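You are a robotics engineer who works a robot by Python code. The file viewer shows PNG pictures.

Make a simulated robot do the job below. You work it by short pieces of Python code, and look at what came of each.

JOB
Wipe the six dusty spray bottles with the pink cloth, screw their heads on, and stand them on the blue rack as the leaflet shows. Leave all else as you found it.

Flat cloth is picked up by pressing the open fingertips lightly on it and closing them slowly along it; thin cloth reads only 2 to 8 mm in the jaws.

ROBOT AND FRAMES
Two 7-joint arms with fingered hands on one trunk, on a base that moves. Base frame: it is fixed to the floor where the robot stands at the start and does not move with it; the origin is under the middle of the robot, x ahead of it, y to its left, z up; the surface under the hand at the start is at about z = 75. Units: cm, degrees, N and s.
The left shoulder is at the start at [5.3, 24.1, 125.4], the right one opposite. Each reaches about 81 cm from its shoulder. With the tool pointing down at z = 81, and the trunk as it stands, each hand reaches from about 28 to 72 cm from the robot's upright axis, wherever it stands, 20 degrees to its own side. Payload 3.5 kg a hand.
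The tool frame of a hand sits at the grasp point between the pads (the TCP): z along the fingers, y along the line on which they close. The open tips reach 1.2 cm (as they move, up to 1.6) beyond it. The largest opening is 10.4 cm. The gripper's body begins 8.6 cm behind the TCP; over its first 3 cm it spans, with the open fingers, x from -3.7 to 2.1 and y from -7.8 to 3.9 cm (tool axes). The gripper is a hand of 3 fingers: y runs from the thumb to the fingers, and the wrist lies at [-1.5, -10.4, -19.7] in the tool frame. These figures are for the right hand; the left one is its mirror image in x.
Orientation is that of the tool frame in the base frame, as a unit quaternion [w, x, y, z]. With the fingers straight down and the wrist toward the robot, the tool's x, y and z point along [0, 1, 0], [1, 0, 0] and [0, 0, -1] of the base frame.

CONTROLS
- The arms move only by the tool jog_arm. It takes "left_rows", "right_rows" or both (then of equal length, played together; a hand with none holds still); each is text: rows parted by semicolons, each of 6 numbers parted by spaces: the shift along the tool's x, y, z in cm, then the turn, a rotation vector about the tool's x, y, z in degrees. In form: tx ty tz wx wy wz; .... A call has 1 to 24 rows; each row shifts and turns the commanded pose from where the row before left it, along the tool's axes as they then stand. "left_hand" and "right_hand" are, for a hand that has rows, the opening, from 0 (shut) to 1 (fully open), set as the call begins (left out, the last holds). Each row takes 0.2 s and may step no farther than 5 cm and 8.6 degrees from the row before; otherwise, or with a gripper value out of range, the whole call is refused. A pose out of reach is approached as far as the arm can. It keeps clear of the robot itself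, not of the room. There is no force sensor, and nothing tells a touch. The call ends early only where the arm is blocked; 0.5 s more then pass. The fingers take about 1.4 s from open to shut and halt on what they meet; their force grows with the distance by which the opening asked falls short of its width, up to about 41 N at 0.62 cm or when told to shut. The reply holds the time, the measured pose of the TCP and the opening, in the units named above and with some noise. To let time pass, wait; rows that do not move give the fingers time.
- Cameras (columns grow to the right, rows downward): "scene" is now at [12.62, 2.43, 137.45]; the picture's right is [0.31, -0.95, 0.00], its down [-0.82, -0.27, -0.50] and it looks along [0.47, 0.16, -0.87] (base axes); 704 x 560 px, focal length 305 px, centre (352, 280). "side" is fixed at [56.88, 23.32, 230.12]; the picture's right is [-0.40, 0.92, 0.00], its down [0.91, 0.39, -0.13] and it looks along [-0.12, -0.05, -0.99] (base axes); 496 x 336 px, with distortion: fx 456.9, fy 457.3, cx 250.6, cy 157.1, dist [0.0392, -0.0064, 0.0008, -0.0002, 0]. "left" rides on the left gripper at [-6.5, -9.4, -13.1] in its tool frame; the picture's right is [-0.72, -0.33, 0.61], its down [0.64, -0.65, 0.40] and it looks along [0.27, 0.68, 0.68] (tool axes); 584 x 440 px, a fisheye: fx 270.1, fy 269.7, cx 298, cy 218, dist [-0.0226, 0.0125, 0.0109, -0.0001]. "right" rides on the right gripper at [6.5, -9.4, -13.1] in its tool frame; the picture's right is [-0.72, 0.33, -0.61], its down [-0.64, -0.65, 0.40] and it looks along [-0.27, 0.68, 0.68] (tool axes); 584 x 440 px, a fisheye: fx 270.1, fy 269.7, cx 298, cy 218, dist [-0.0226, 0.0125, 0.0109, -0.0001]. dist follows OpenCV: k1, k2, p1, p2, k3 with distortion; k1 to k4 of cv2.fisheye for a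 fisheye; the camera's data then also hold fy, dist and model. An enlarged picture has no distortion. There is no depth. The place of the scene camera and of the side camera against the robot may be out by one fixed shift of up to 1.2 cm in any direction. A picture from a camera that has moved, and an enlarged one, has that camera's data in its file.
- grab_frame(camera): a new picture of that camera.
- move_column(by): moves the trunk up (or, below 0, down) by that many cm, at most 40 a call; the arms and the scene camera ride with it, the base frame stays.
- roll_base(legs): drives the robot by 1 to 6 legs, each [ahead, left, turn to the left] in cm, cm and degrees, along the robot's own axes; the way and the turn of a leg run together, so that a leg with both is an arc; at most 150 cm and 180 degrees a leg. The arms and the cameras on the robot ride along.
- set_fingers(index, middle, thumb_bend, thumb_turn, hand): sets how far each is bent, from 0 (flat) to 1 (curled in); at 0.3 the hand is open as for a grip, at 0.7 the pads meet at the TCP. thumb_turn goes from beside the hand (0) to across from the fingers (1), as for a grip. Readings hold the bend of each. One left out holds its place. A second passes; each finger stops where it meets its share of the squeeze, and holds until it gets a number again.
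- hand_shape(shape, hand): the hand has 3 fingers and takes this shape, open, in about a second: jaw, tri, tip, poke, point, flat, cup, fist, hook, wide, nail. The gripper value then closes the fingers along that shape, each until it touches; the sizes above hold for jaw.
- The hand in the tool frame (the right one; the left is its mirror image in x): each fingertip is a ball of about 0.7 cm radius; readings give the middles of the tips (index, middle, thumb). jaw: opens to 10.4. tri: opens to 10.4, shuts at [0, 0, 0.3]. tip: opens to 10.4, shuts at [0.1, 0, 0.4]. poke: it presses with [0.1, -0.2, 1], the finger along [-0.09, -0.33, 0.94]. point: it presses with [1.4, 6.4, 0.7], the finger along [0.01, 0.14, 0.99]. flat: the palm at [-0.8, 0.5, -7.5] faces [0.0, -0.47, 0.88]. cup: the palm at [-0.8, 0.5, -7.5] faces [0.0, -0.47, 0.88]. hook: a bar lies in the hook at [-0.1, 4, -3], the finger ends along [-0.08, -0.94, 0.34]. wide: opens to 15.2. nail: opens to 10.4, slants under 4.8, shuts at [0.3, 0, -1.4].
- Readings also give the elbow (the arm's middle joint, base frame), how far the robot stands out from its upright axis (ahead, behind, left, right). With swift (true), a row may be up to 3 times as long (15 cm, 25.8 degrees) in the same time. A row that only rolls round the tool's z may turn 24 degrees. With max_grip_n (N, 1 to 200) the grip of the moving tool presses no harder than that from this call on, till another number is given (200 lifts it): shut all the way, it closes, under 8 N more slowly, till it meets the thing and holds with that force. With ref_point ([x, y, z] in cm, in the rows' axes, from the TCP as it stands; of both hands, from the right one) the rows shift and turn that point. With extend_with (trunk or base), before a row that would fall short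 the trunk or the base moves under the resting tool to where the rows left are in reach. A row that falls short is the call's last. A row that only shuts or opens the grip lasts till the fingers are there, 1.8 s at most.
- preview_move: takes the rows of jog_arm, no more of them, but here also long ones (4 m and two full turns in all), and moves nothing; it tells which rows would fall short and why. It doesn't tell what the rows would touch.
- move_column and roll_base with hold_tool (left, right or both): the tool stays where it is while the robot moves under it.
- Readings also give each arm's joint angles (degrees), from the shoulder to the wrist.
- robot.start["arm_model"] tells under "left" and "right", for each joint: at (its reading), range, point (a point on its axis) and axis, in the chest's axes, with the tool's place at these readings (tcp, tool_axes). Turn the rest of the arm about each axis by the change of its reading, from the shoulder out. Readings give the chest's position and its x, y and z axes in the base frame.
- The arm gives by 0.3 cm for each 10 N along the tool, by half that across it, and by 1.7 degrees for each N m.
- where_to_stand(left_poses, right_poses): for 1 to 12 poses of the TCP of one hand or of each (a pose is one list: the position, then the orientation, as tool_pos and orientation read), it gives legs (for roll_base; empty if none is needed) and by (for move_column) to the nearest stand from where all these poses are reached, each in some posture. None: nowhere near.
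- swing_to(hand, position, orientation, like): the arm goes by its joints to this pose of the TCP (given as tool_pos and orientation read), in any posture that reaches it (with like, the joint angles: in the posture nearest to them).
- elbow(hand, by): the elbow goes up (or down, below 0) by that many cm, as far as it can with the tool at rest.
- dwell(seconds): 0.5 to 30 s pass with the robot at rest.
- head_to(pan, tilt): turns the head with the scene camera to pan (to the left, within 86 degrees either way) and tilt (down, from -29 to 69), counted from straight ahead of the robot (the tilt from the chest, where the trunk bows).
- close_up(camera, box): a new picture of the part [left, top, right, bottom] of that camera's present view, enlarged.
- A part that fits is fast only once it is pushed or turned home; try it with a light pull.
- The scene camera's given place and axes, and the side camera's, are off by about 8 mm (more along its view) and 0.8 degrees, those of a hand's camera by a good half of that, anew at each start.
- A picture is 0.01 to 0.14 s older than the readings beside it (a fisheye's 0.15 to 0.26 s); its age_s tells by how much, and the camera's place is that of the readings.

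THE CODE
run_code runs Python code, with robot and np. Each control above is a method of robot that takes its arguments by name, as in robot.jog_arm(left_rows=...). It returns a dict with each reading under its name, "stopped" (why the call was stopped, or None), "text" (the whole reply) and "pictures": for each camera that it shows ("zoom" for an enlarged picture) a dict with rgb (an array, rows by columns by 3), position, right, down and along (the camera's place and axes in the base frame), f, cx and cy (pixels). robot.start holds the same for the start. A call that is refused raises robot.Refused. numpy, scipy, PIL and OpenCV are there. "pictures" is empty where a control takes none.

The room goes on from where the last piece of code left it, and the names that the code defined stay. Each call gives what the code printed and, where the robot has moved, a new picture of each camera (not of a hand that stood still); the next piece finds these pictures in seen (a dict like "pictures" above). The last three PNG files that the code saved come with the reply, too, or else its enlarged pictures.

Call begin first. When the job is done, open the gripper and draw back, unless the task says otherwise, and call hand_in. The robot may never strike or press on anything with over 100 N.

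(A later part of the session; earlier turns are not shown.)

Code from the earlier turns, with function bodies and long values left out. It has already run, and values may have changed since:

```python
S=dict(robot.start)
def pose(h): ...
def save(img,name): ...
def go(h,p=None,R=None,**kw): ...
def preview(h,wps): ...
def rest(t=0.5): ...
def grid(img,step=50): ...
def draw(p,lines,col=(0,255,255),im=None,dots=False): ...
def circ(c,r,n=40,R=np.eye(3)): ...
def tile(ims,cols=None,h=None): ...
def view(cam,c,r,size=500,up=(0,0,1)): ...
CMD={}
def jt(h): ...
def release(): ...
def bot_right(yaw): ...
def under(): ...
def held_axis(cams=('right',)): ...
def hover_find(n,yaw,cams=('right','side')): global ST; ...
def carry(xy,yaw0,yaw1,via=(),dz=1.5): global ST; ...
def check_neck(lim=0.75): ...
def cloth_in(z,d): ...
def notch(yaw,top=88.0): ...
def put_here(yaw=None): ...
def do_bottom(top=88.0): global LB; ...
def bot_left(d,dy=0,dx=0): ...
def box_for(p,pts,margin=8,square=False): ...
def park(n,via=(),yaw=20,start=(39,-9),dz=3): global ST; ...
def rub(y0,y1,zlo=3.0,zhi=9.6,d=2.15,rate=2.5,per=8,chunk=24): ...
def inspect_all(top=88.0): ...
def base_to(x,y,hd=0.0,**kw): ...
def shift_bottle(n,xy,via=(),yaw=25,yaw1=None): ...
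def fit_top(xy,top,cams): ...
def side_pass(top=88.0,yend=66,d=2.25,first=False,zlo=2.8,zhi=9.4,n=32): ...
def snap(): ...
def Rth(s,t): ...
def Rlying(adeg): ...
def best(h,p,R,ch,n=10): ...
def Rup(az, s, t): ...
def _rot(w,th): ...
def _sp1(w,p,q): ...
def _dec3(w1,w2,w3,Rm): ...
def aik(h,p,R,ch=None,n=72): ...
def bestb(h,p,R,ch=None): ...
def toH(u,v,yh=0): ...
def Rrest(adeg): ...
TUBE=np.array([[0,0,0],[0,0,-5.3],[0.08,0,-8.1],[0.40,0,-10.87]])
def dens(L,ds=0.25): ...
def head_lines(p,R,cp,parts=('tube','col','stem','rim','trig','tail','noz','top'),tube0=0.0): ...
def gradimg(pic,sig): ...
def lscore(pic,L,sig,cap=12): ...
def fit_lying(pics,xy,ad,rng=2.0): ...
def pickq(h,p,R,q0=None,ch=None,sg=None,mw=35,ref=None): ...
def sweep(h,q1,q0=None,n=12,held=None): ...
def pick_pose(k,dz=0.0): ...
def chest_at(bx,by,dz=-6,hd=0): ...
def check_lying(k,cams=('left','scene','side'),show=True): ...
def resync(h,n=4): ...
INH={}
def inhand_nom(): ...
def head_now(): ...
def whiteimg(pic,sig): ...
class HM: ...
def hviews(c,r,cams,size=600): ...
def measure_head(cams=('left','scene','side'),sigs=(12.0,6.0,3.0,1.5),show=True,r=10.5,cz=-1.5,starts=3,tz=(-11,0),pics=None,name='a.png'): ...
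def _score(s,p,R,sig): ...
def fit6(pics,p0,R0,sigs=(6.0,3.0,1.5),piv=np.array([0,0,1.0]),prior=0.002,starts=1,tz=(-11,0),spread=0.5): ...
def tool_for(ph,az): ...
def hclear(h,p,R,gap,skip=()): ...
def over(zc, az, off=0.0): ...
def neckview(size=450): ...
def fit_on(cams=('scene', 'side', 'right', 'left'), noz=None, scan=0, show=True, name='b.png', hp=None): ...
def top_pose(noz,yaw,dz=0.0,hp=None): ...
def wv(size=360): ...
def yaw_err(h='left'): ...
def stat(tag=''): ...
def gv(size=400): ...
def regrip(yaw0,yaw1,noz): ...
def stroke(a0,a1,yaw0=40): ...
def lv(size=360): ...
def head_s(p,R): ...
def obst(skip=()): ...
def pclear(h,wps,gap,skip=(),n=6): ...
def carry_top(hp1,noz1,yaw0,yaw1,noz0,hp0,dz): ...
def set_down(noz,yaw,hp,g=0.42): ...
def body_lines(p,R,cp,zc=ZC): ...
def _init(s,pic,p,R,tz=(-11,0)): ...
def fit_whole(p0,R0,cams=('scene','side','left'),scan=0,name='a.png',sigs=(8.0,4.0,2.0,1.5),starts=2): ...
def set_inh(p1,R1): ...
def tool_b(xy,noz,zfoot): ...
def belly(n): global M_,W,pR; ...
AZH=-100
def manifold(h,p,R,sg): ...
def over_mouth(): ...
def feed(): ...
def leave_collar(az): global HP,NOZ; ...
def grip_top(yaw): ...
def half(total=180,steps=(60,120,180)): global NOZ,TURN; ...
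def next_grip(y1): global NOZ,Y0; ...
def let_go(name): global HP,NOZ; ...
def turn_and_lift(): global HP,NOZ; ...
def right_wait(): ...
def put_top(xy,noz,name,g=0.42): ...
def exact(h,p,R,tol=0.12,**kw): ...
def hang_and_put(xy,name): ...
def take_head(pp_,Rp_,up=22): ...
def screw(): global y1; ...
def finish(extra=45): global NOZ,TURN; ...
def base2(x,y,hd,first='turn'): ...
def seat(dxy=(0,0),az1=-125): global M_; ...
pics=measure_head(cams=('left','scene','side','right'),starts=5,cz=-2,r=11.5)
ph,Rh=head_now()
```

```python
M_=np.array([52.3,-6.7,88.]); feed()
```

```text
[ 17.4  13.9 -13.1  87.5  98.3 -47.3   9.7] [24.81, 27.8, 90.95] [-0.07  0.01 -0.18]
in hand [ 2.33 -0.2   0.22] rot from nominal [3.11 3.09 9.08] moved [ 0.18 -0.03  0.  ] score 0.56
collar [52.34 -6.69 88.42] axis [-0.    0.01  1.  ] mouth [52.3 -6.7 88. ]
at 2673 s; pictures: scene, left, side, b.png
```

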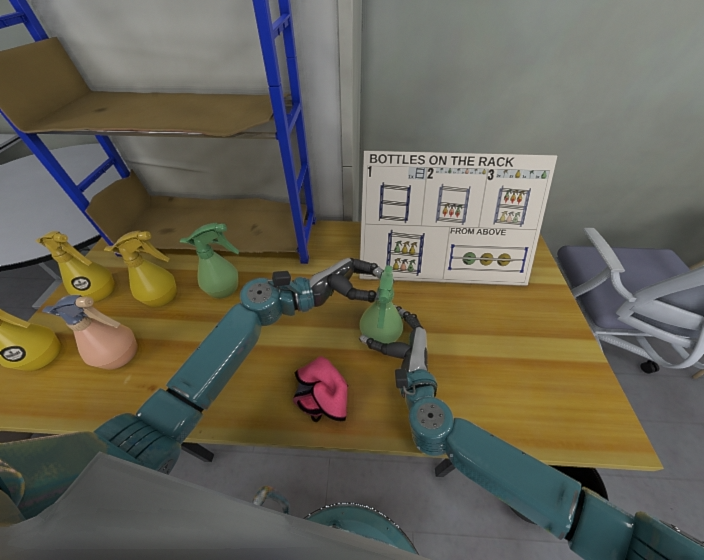

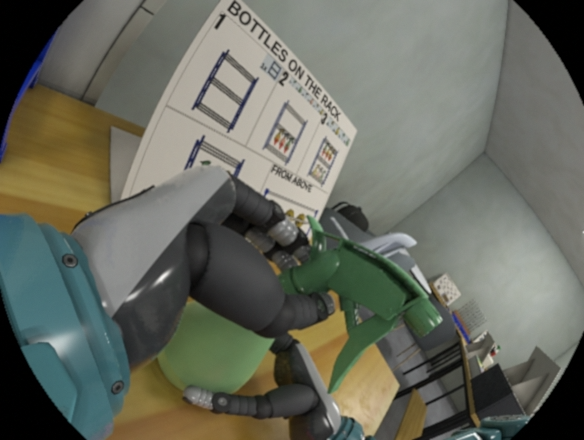

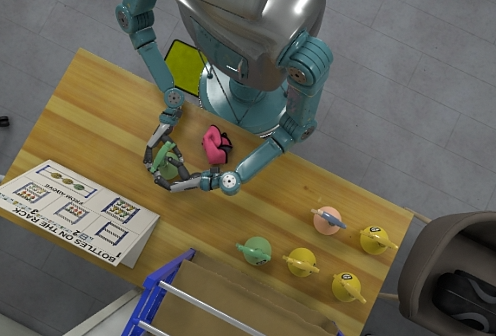

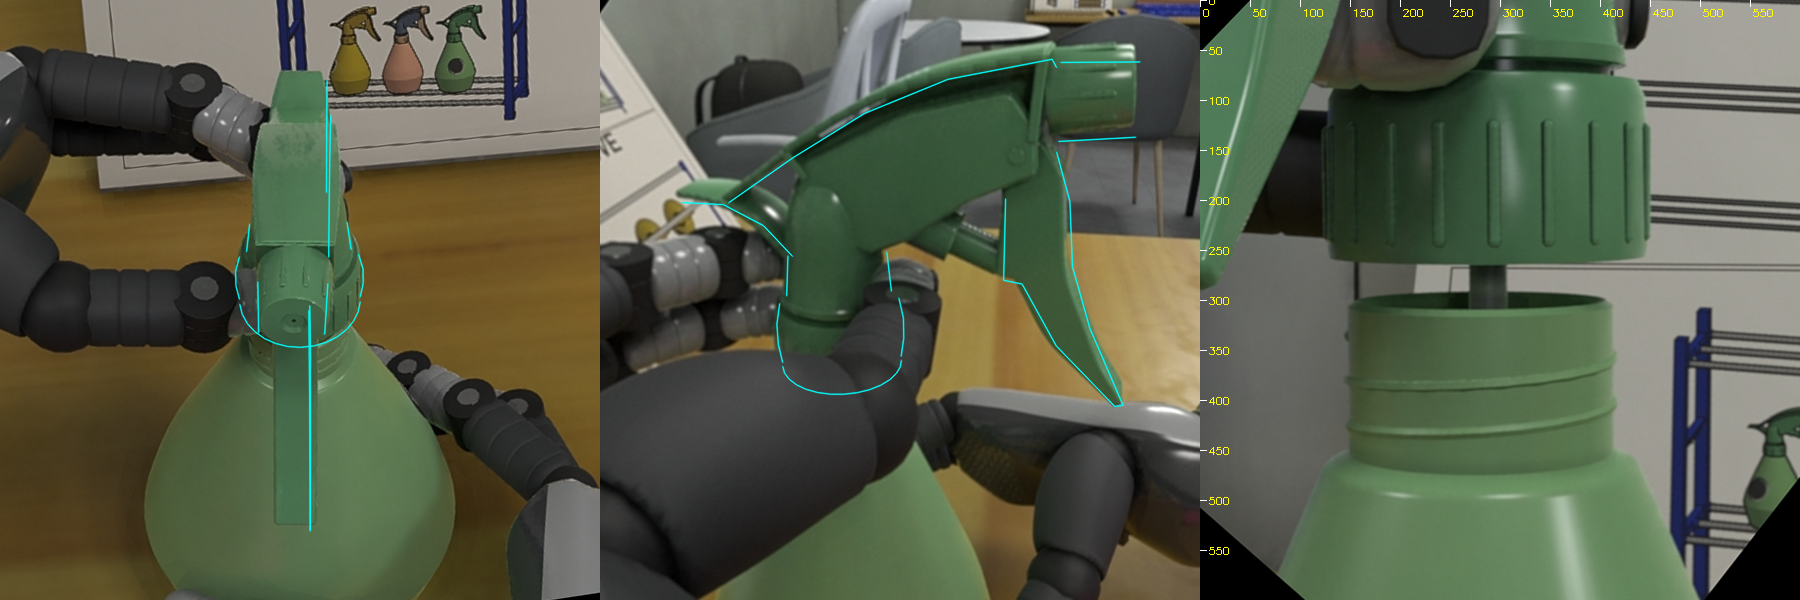

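```python
seat((0.03,0.05),az1=-120)
```

```text
88.3 -100 [-0.11  0.15 -0.02] 2.2 [52.37 -6.42 79.16]
87.9 -100 [ 0.03  0.13 -0.  ] 2.19 [52.36 -6.42 79.15]
87.55 -100 [0.05 0.15 0.38] 2.17 [52.36 -6.42 79.15]
[ 16.8  13.6 -13.   87.1  97.9 -46.6   9. ]
Traceback (most recent call last):
  File "code209", line 1, in <module>
    seat((0.03,0.05),az1=-120)
    ~~~~^^^^^^^^^^^^^^^^^^^^^^
  File "code195", line 10, in seat
    if zc>87 and e[2]-e0>0.38: raise Halt('collar sticks')
                               ^^^^^^^^^^^^^^^^^^^^^^^^^^^
Halt: collar sticks
at 2677 s; pictures: scene, left, side, b.png
```

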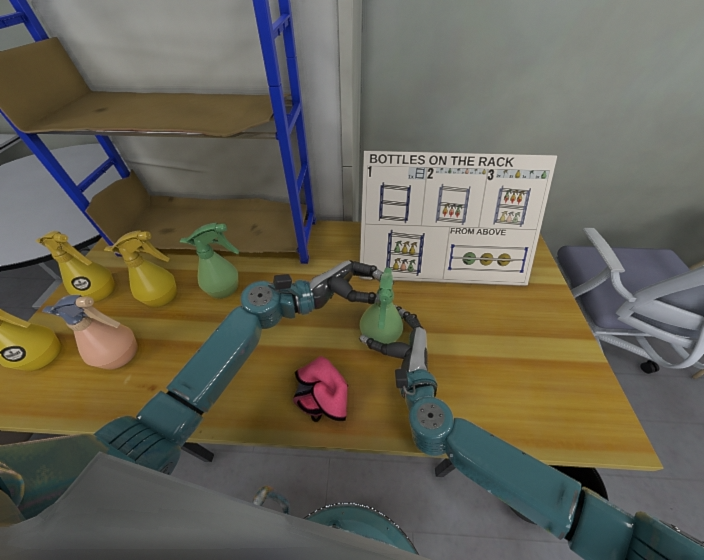

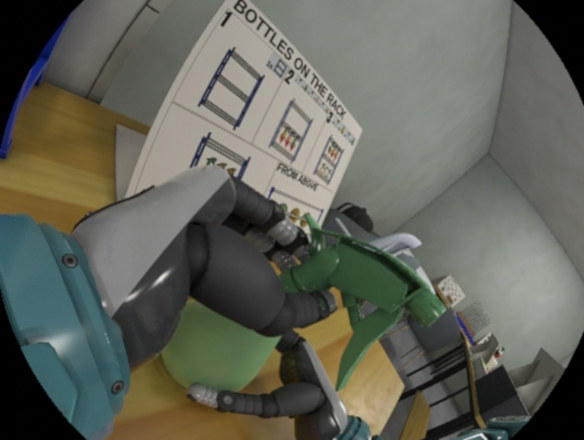

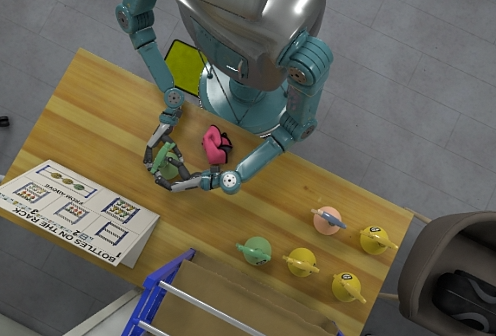

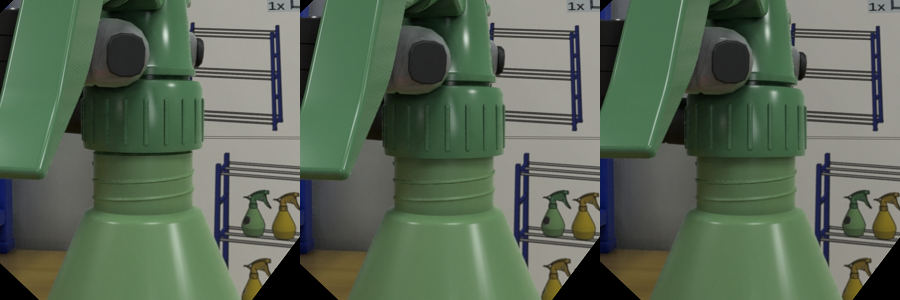

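```python
pl,Rl=CMD['left']; go('left',pl+[0,0,1.2],Rl,step=0.6,quiet=True); rest(1.0)
pics=measure_head(cams=('left','scene','side'),starts=3,cz=2,r=7.5,sigs=(4.0,3.0,1.5),tz=(-0.7,0),show=False)
ph,Rh=head_now(); print('collar',ph,'axis',Rh[:,2],'mouth',M_)
v=view('right',M_+[0,0,0.3],3,size=600); print(v['position'],v['along'],v['right'])
save(tile([draw(p_,head_lines(ph,Rh,p_['position'],parts=('col','stem','rim','trig','tail','noz','top'))+[circ(M_,1.28)]) for p_ in pics]+[grid(v['rgb'])],2),'b.png')
```

```text
in hand [2.32 0.05 0.24] rot from nominal [3.64 6.26 7.69] moved [ 0.32 -0.12 -0.  ] score 0.55
collar [52.45 -6.78 88.72] axis [-0.04  0.04  1.  ] mouth [52.33 -6.65 88.  ]
[37.71 -7.87 89.33] [ 0.99  0.08 -0.07] [ 0.08 -1.    0.  ]
at 2679 s; pictures: scene, left, side, b.png
```

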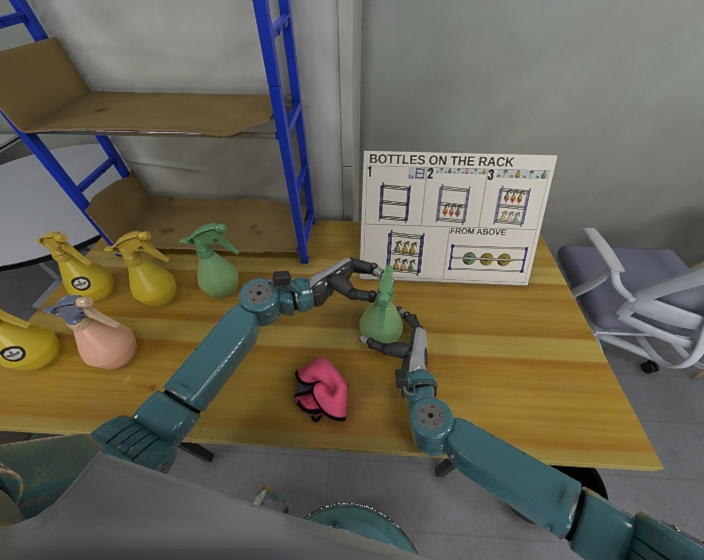

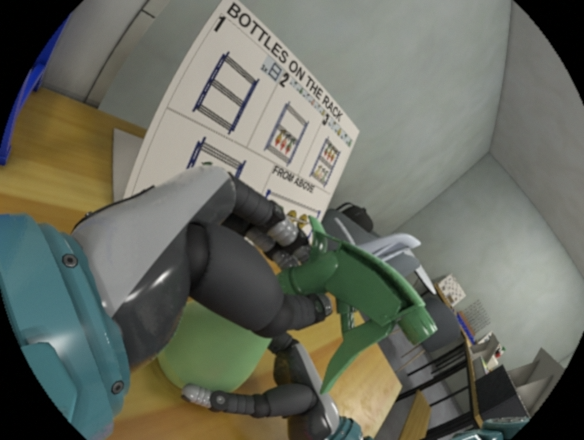

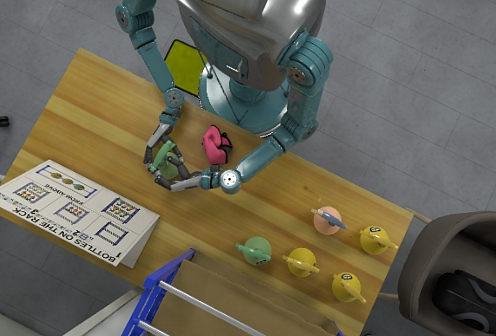

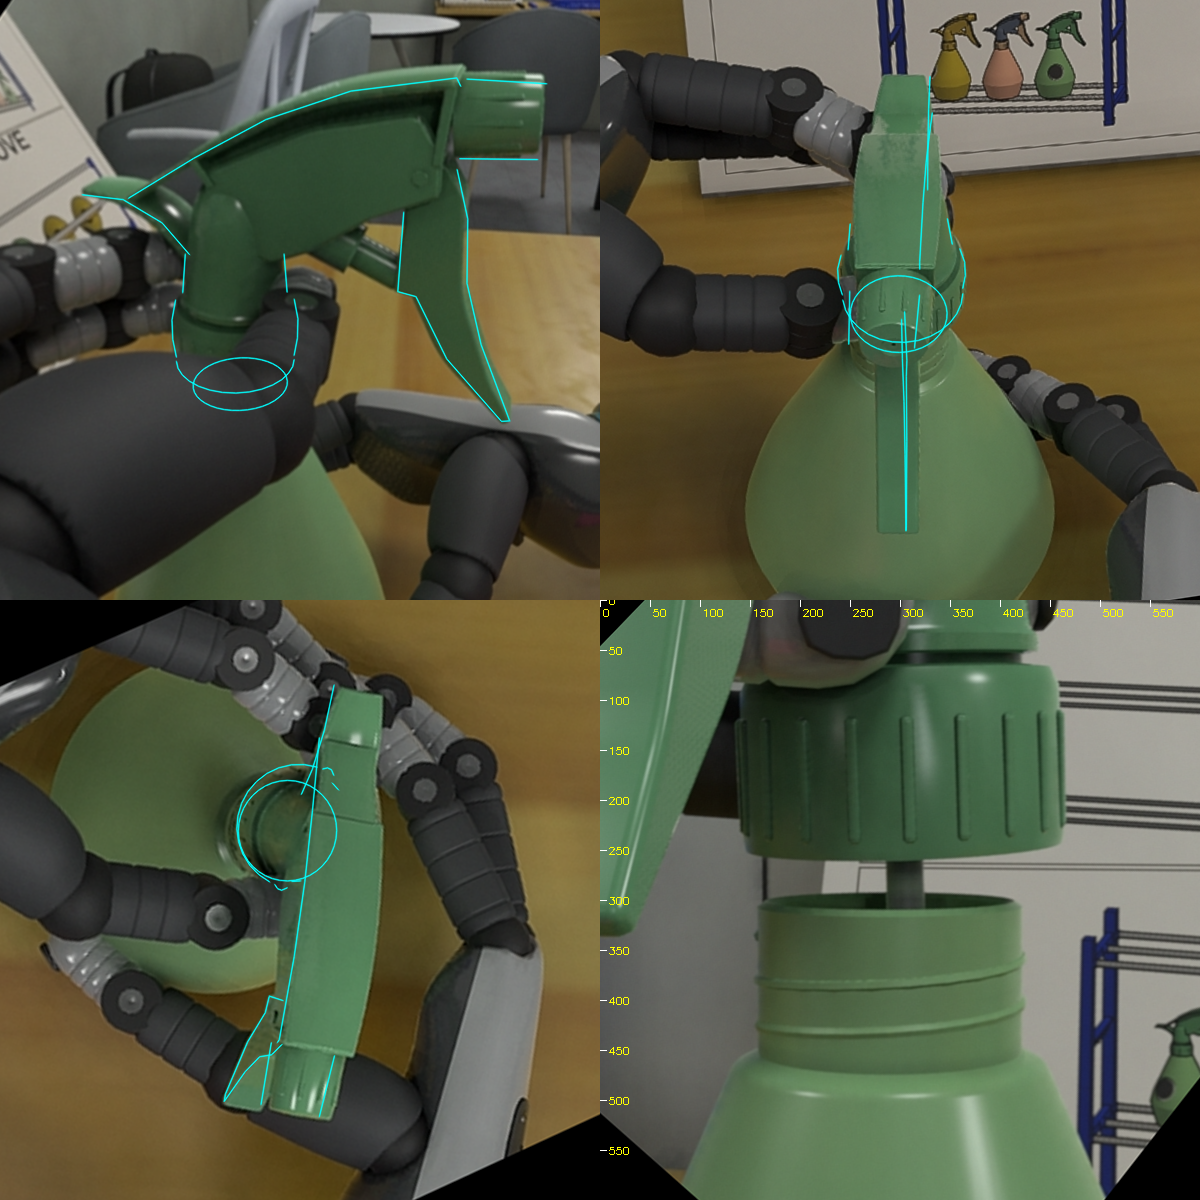

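```python
M_=np.array([52.22,-6.67,88.])
go('left',*over(88.5,AZH),step=0.3,astep=2,quiet=True); rest(1.0)
old=(INH['p'].copy(),INH['R'].copy())
pics=measure_head(cams=('left','scene','side'),starts=3,cz=2,r=7.5,sigs=(4.0,3.0,1.5),tz=(-0.7,0),show=False)
ph,Rh=head_now(); print('collar',ph,'axis',Rh[:,2],'mouth',M_)
v=view('right',M_+[0,0,0.3],3,size=600)
save(tile([draw(p_,head_lines(ph,Rh,p_['position'],parts=('col','stem','rim','trig','tail','noz','top'))+[circ(M_,1.28)]) for p_ in pics]+[grid(v['rgb'])],2),'b.png')
```

```text
in hand [ 2.12 -0.16  0.39] rot from nominal [4.51 4.57 7.2 ] moved [-0.22 -0.1   0.22] score 0.56
collar [51.99 -6.73 88.65] axis [0.03 0.01 1.  ] mouth [52.22 -6.67 88.  ]
at 2681 s; pictures: scene, left, side, b.png
```

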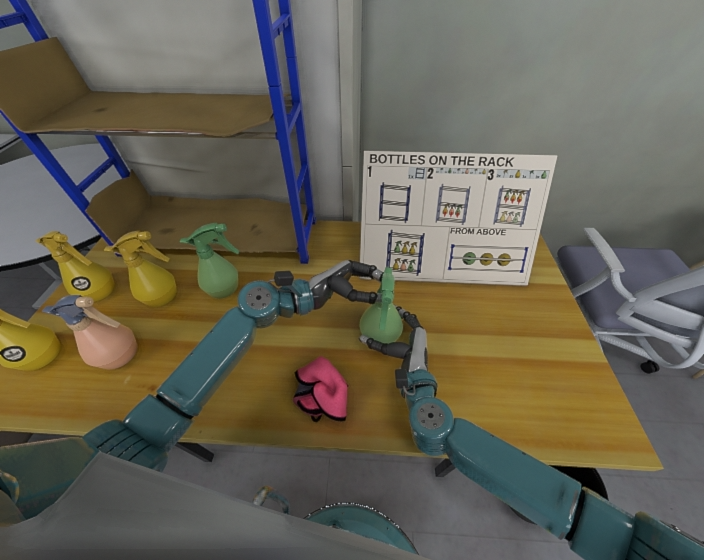

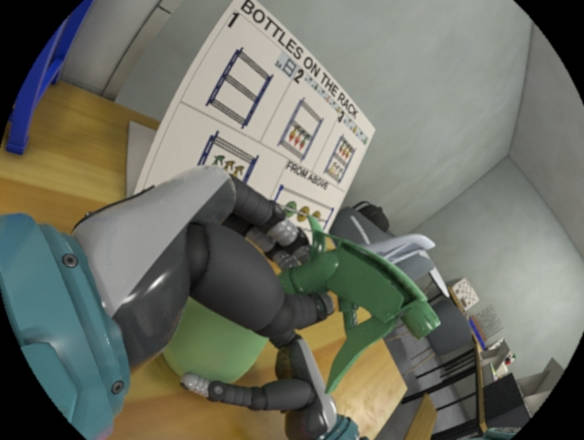

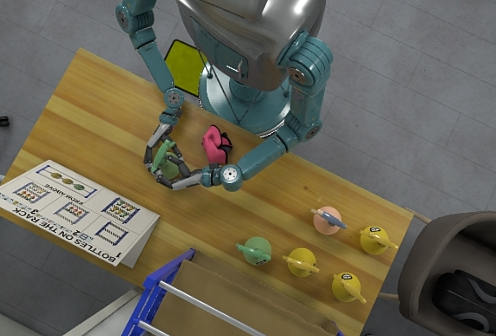

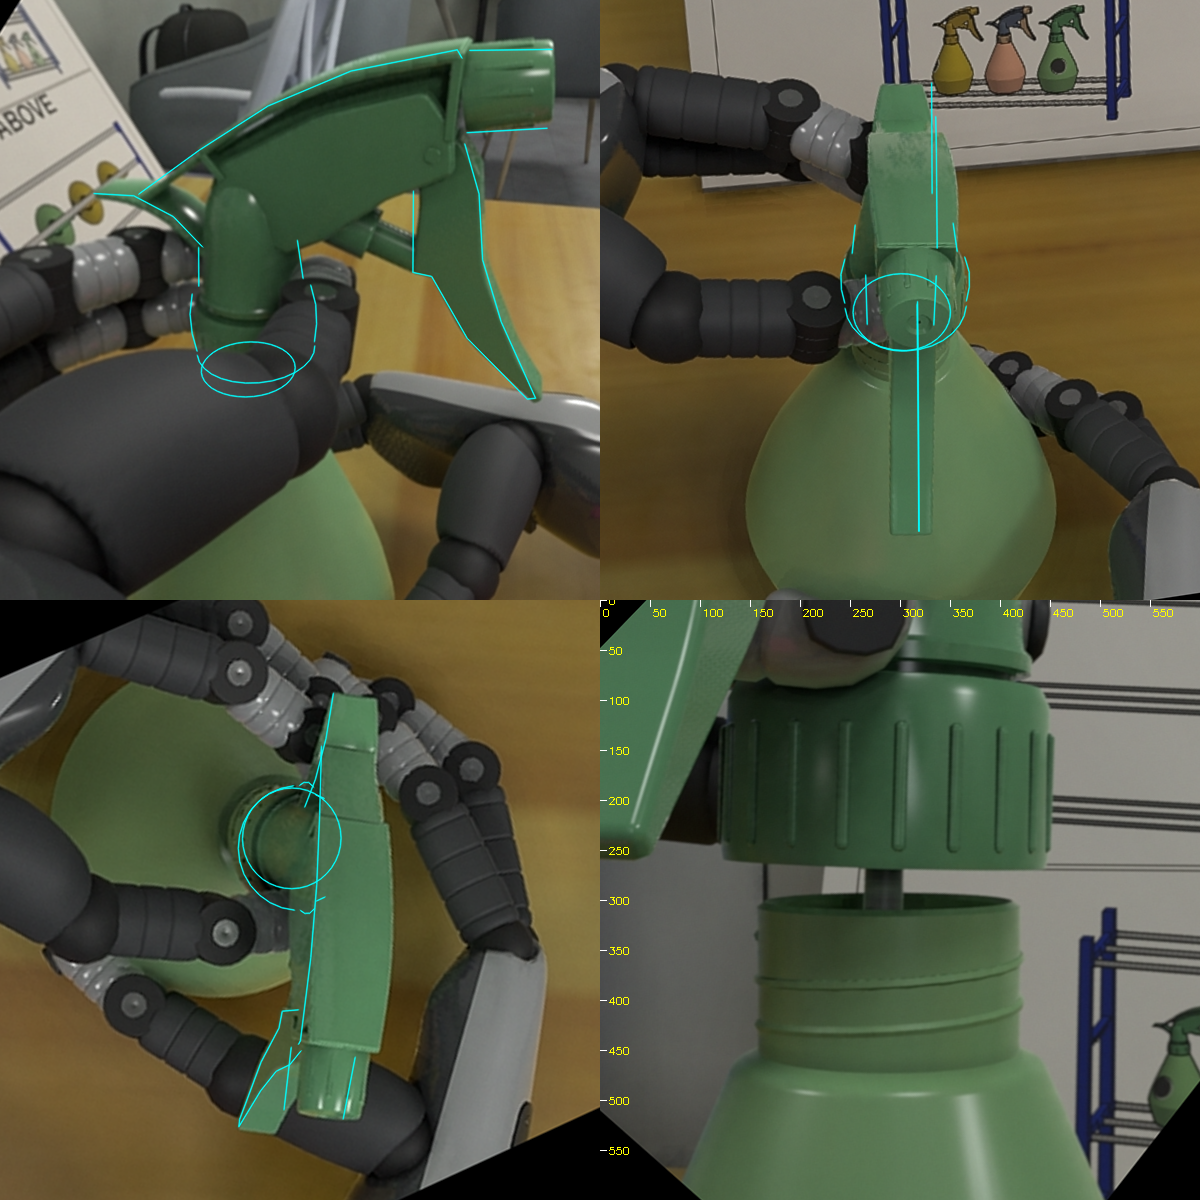

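```python
ph,Rh=head_now()
z_=np.array([0.018,-0.03,1]); z_/=np.linalg.norm(z_); x_=Rh[:,0]-z_*(Rh[:,0]@z_); x_/=np.linalg.norm(x_)
pc,Rc=CMD['left']; p1=np.array([52.12,-6.65,88.5]); R1=np.stack([x_,np.cross(z_,x_),z_],1)
INH['p']=Rc.T@(p1-pc); INH['R']=Rc.T@R1
M0=np.array([52.2,-6.67,88.]); ims=[]
for zc,dx,dy in ((88.4,0,0),(88.0,0,0),(87.75,0,0),(87.7,-0.15,0),(87.65,0.15,0),(87.6,0,0)):
    M_=M0+[dx,dy,0]; go('left',*over(zc,AZH),step=0.3,astep=2,quiet=True); rest()
    print(zc,dx,pose('left')[0]-CMD['left'][0],S['left_finger_gap']); ims.append(grid(view('right',M0+[0,0,0.3],3,size=400)['rgb']))
M_=M0.copy(); save(tile(ims,3),'b.png')
```

```text
88.4 0 [ 0.01 -0.02 -0.02] 2.11
88.0 0 [-0.03  0.1  -0.02] 2.11
87.75 0 [ 0.02 -0.02  0.21] 2.11
87.7 -0.15 [ 0.01 -0.06  0.12] 2.12
87.65 0.15 [ 0.07 -0.11  0.16] 2.31
87.6 0 [ 0.07 -0.07  0.33] 2.26
at 2688 s; pictures: scene, left, side, b.png
```

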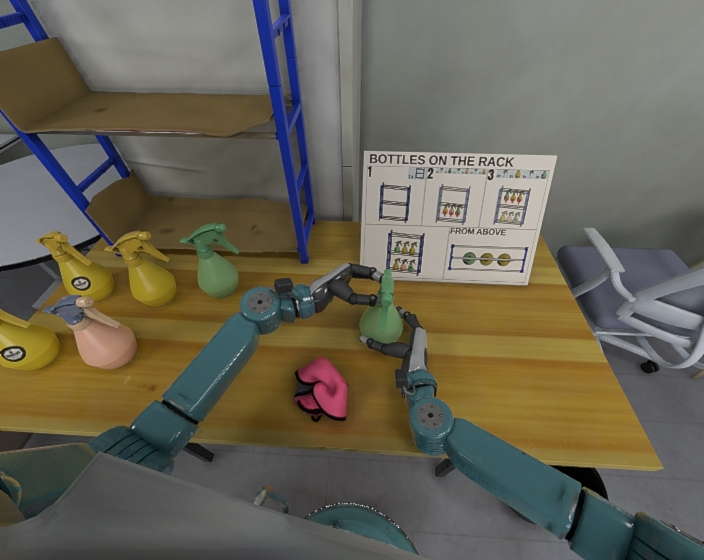

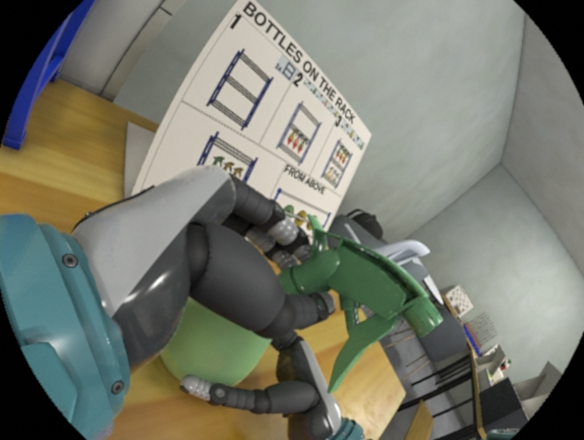

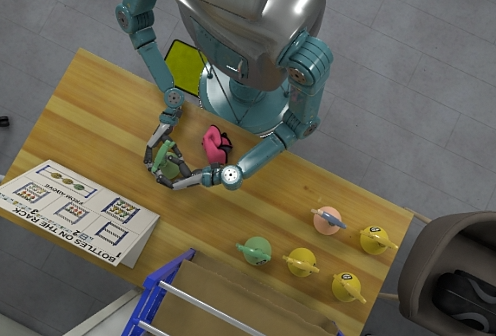

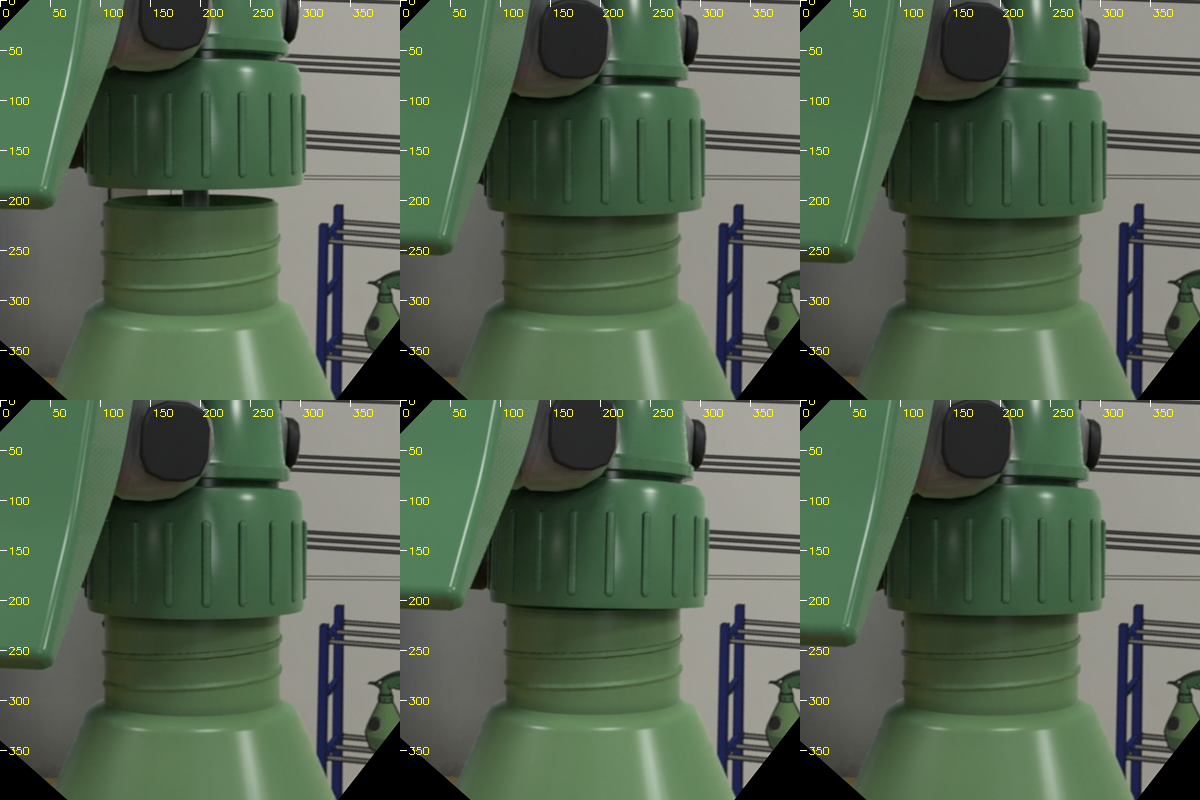

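```python
M0=np.array([52.27,-6.61,88.]); VC=np.array([52.2,-6.67,88.3])
M_=M0.copy(); pl,Rl=CMD['left']; go('left',pl+[0,0,0.8],Rl,step=0.4,quiet=True)
go('left',*over(88.4,AZH),step=0.3,astep=2,quiet=True); rest(1.0)
v=view('right',VC,2.5,size=900); s_=view('side',VC+[0,0,0.5],3,size=900,up=(1,0,0))
pics=None
save(tile([grid(v['rgb']),draw(s_,[circ(np.array([52.3,-6.67,88.]),1.32),circ(np.array([52.3,-6.67,86.3]),1.6)])],2),'b.png')
```

```text
at 2690 s; pictures: scene, left, side, b.png
```

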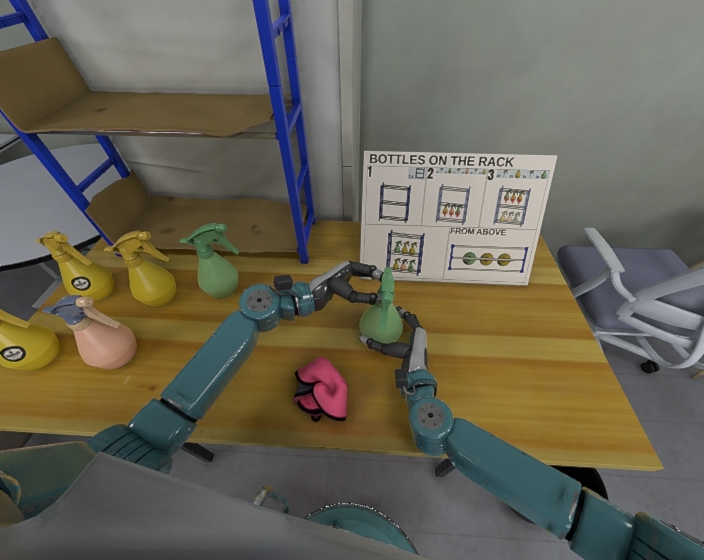

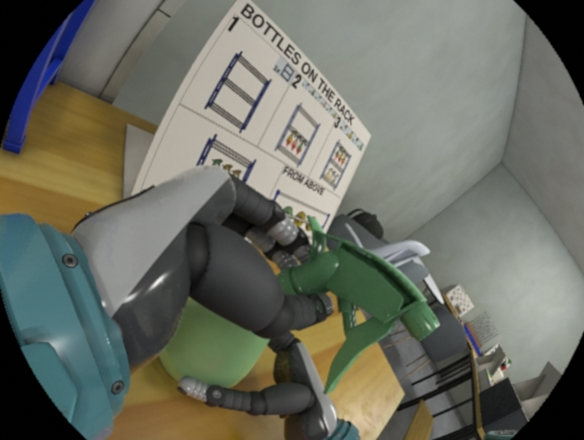

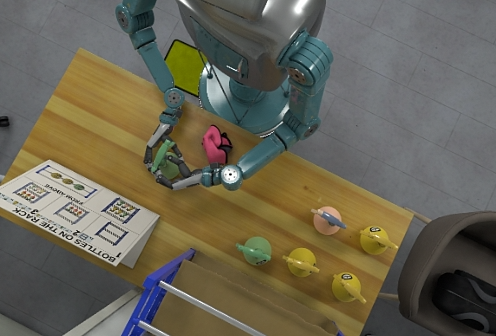

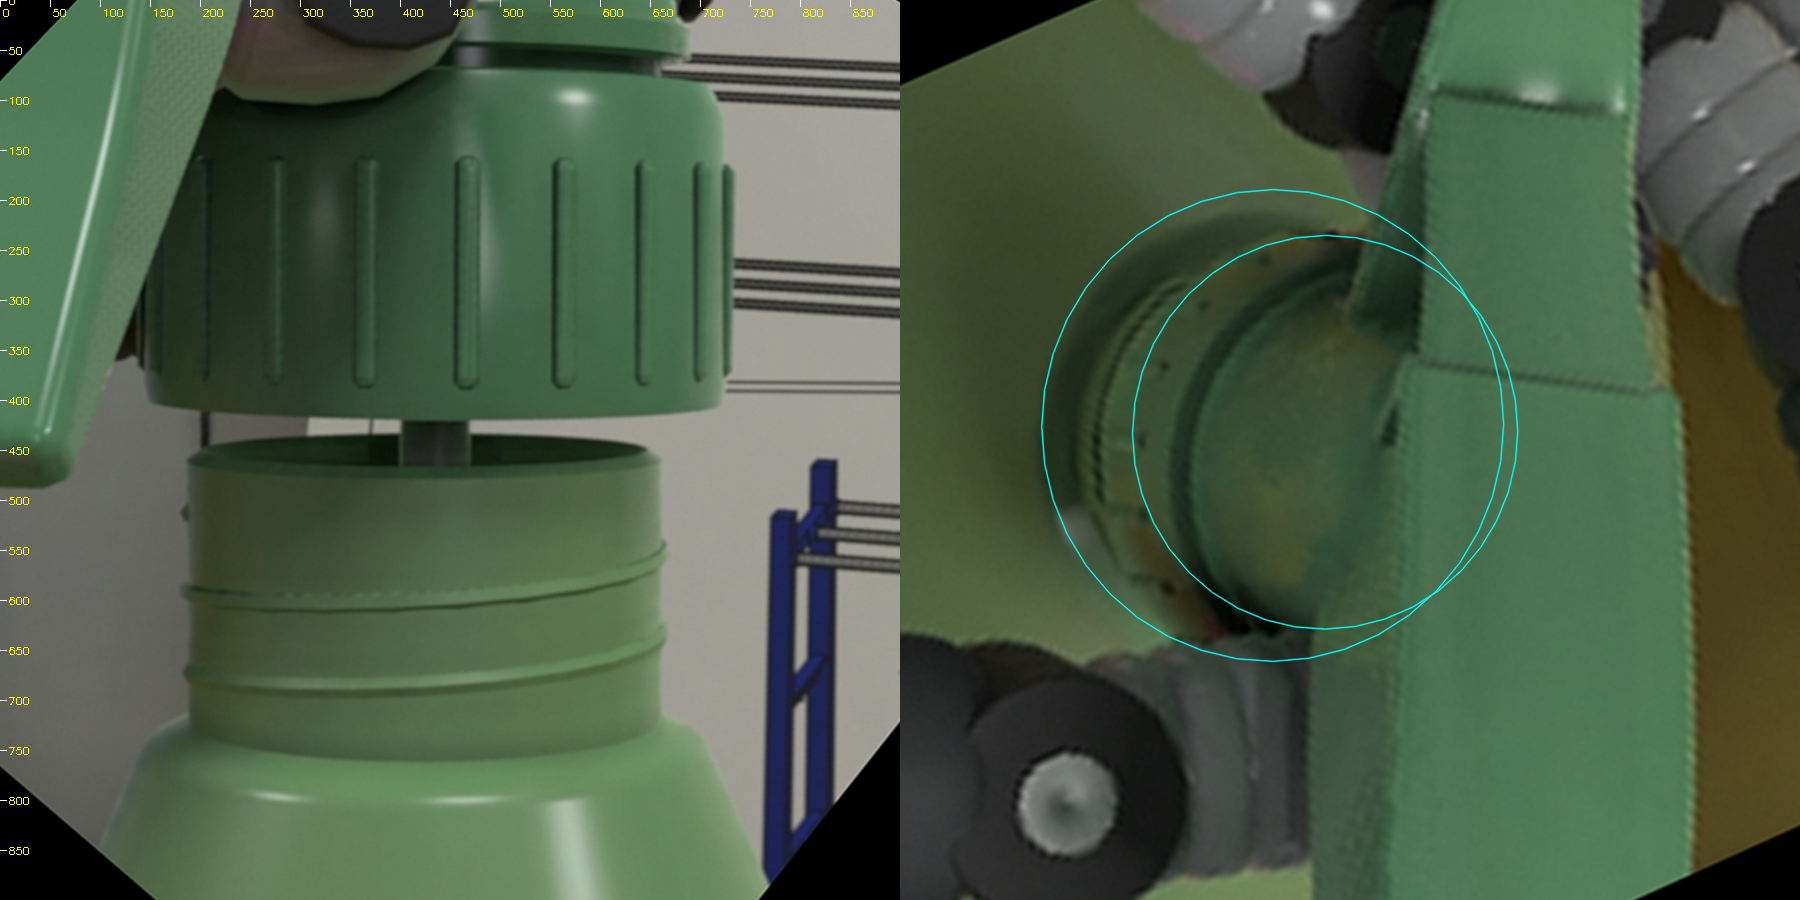

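```python
ims=[]; ok=False
for x_,y_ in ((52.38,-6.53),(52.50,-6.53),(52.26,-6.53)):
    M_=np.array([x_,y_,88.])
    go('left',*over(88.45,AZH),step=0.3,astep=2,quiet=True); rest(); e0=pose('left')[0]-CMD['left'][0]
    ims.append(grid(view('right',VC,2.5,size=450)['rgb']))
    go('left',*over(87.6,AZH),step=0.2,astep=2,quiet=True); rest(); e=pose('left')[0]-CMD['left'][0]
    ims.append(grid(view('right',VC,2.5,size=450)['rgb'])); print(x_,y_,e0,e,S['left_finger_gap'])
    if e[2]<0.12: ok=True; break
    pl,Rl=CMD['left']; go('left',pl+[0,0,0.8],Rl,step=0.4,quiet=True)
print(ok,M_); save(tile(ims,2),'b.png')
```

```text
52.38 -6.53 [-0.08 -0.01  0.07] [-0.11 -0.12  0.24] 2.26
52.5 -6.53 [-0.1  -0.04  0.  ] [-0.08 -0.08  0.24] 2.22
52.26 -6.53 [-0.17  0.01 -0.03] [-0.01 -0.18  0.23] 2.22
False [52.26 -6.53 88.  ]
at 2701 s; pictures: scene, side, b.png
```

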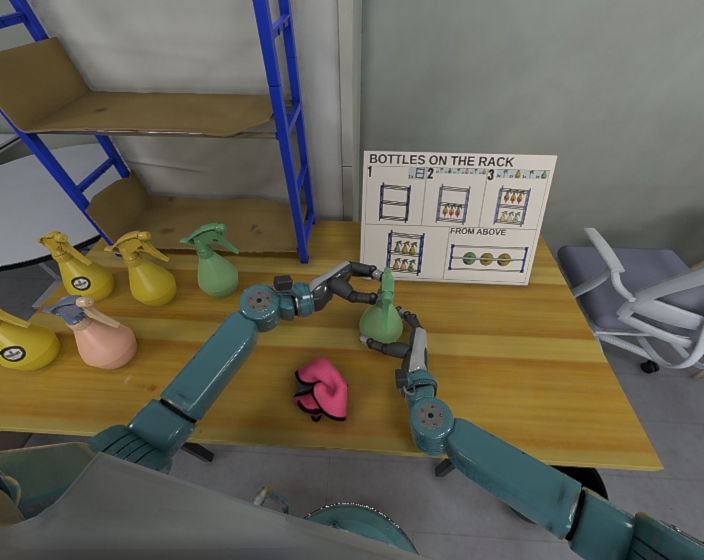

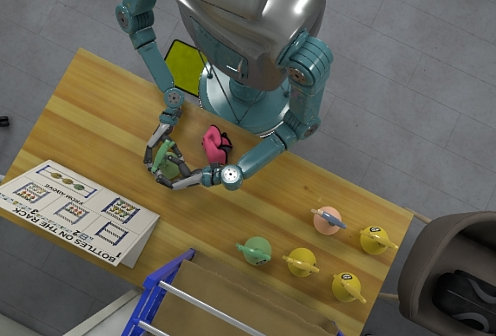

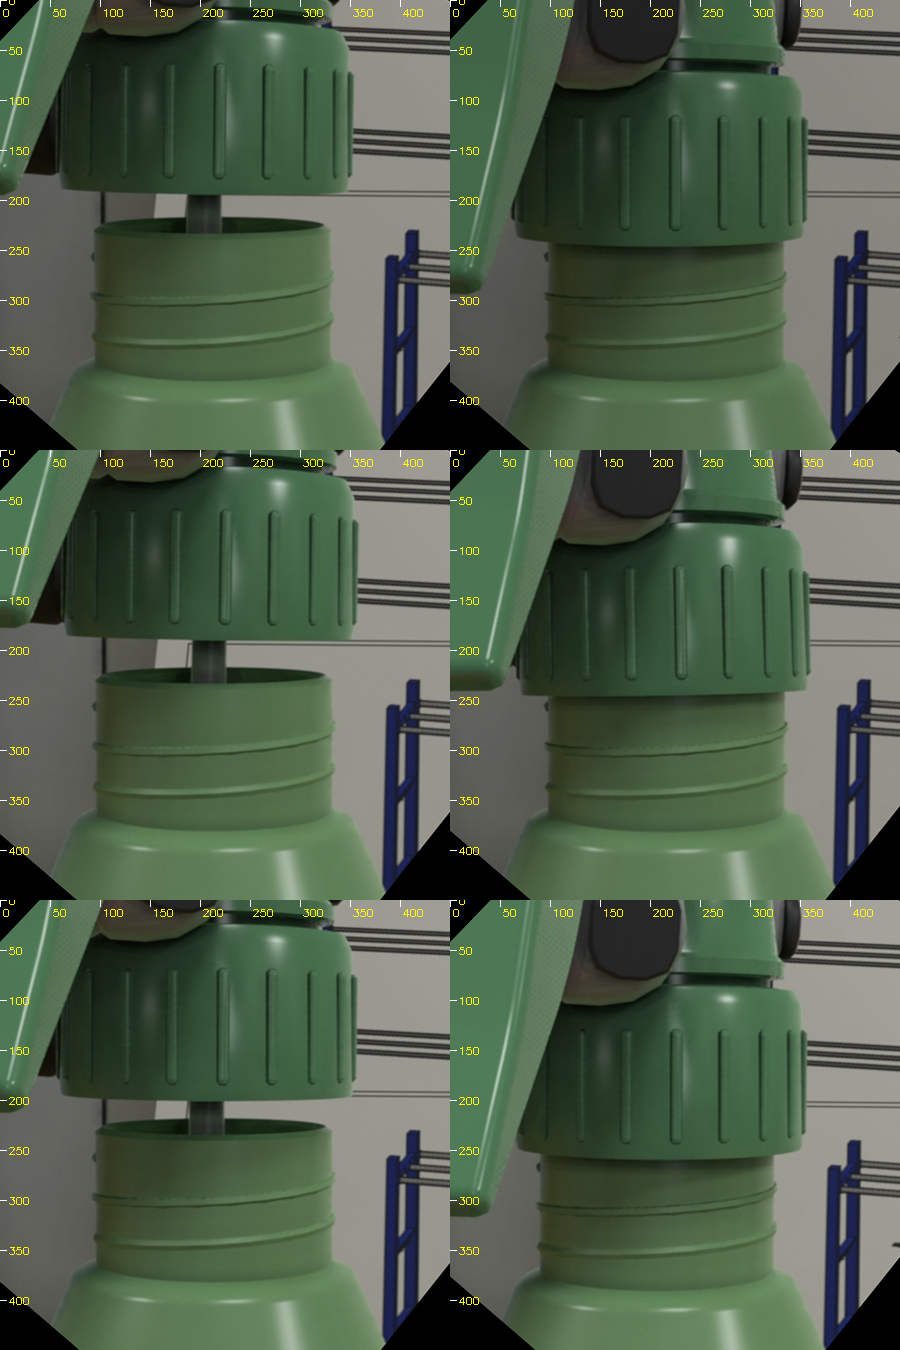

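```python
ims=[]; M_=np.array([52.35,-6.59,88.])
go('left',*over(88.4,AZH),step=0.3,astep=2,quiet=True); rest(); ims.append(grid(view('right',VC,2.5,size=450)['rgb']))
for zc,az in ((87.65,AZH),(87.6,AZH-8),(87.5,AZH+2),(87.35,AZH-8),(87.3,AZH)):
    go('left',*over(zc,az),step=0.2,astep=3,quiet=True); rest(); e=pose('left')[0]-CMD['left'][0]
    ims.append(grid(view('right',VC,2.5,size=450)['rgb'])); print(zc,az,e,S['left_finger_gap'])
save(tile(ims,3),'b.png')
```

```text
87.65 -100 [-0.15 -0.18  0.25] 2.21
87.6 -108 [-0.16 -0.16  0.23] 2.18
87.5 -98 [-0.18 -0.28  0.28] 2.17
87.35 -108 [-0.17 -0.03 -0.03] 2.15
87.3 -100 [-0.1  -0.08 -0.14] 2.15
at 2710 s; pictures: scene, left, side, b.png
```

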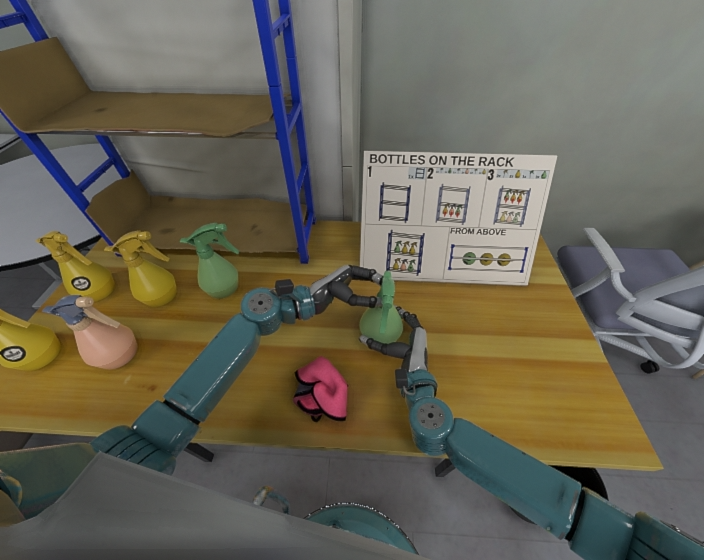

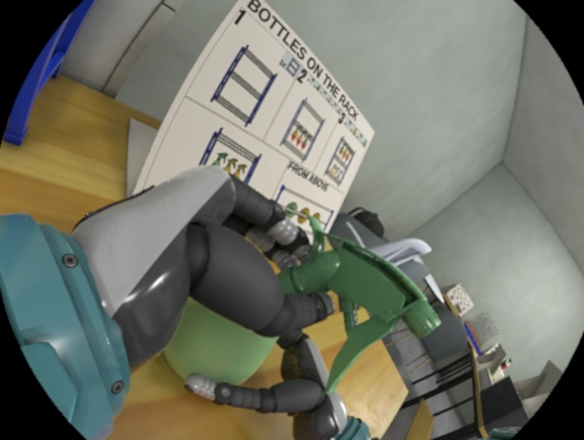

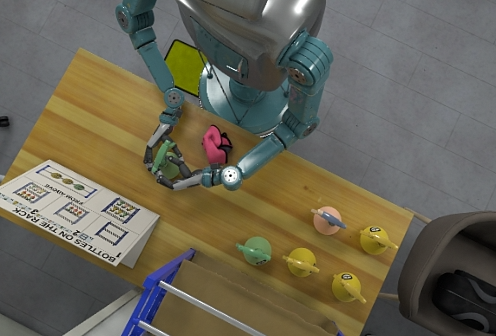

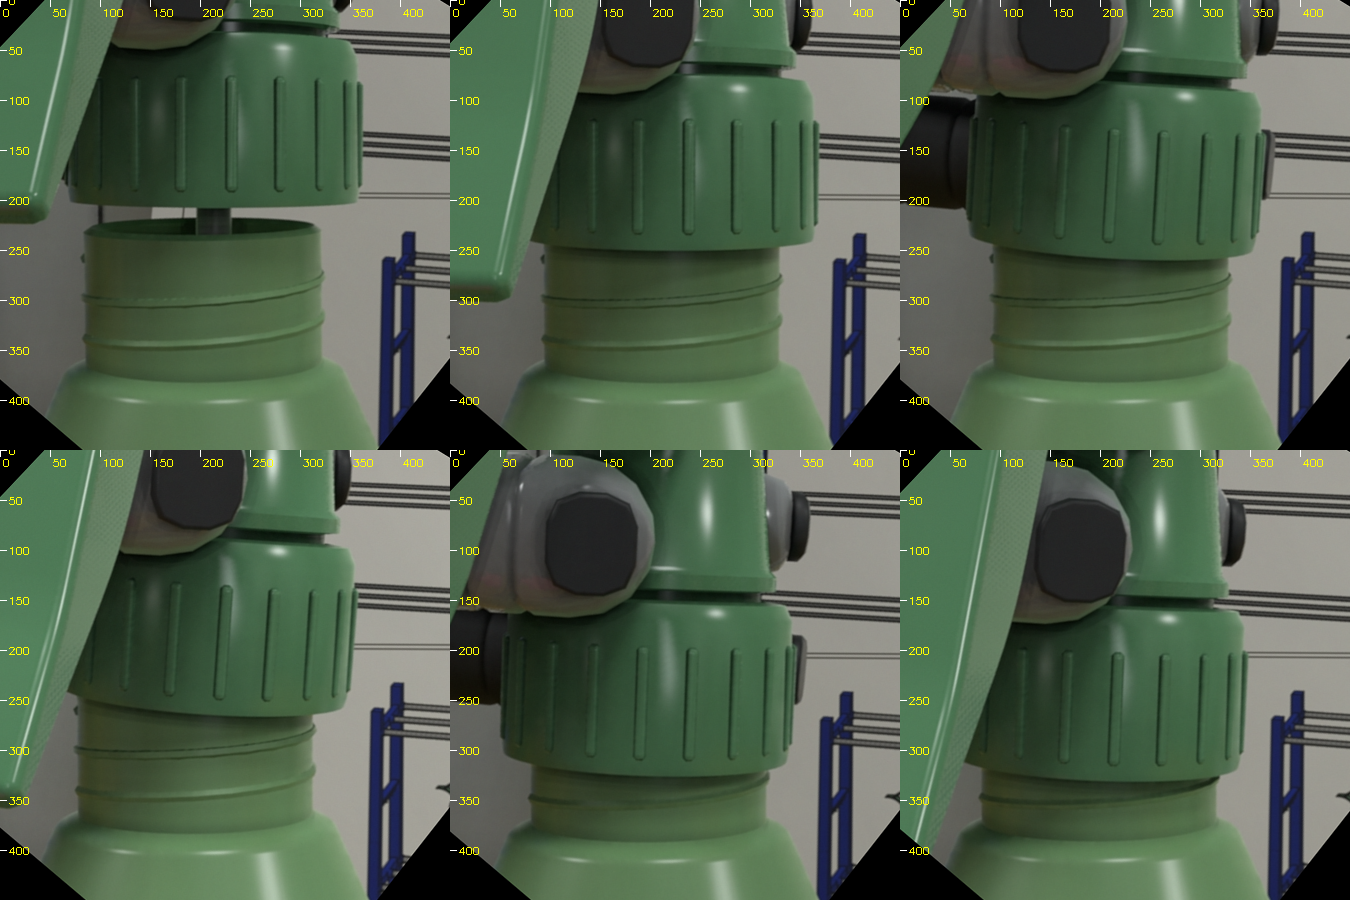

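```python
M_=np.array([52.28,-6.56,88.]); ims=[]
for zc,az in ((87.1,AZH),(86.9,AZH),(86.85,-118)):
    go('left',*over(zc,az),step=0.3,astep=4,quiet=True); rest(); print(zc,az,pose('left')[0]-CMD['left'][0],S['left_finger_gap'])
    ims.append(grid(view('right',VC-[0,0,0.5],3,size=450)['rgb']))
print(preview('left',[over(86.75,-127)])); save(tile(ims,3),'b.png'); print(jt('left'))
```

```text
87.1 -100 [-0.12 -0.1  -0.05] 2.15
86.9 -100 [ 0.01 -0.2   0.12] 2.15
86.85 -118 [-0.14 -0.1   0.08] 2.24
every row is in reach
left fingertips at the last pose, as now bent (base frame): [[53.3, -7.9, 89.3], [53.6, -8.0, 87.7], [50.9, -5.4, 89.2]]
[ 28.1  14.1 -15.7  71.  104.5 -63.7   2.5]
at 2714 s; pictures: scene, left, side, b.png
```

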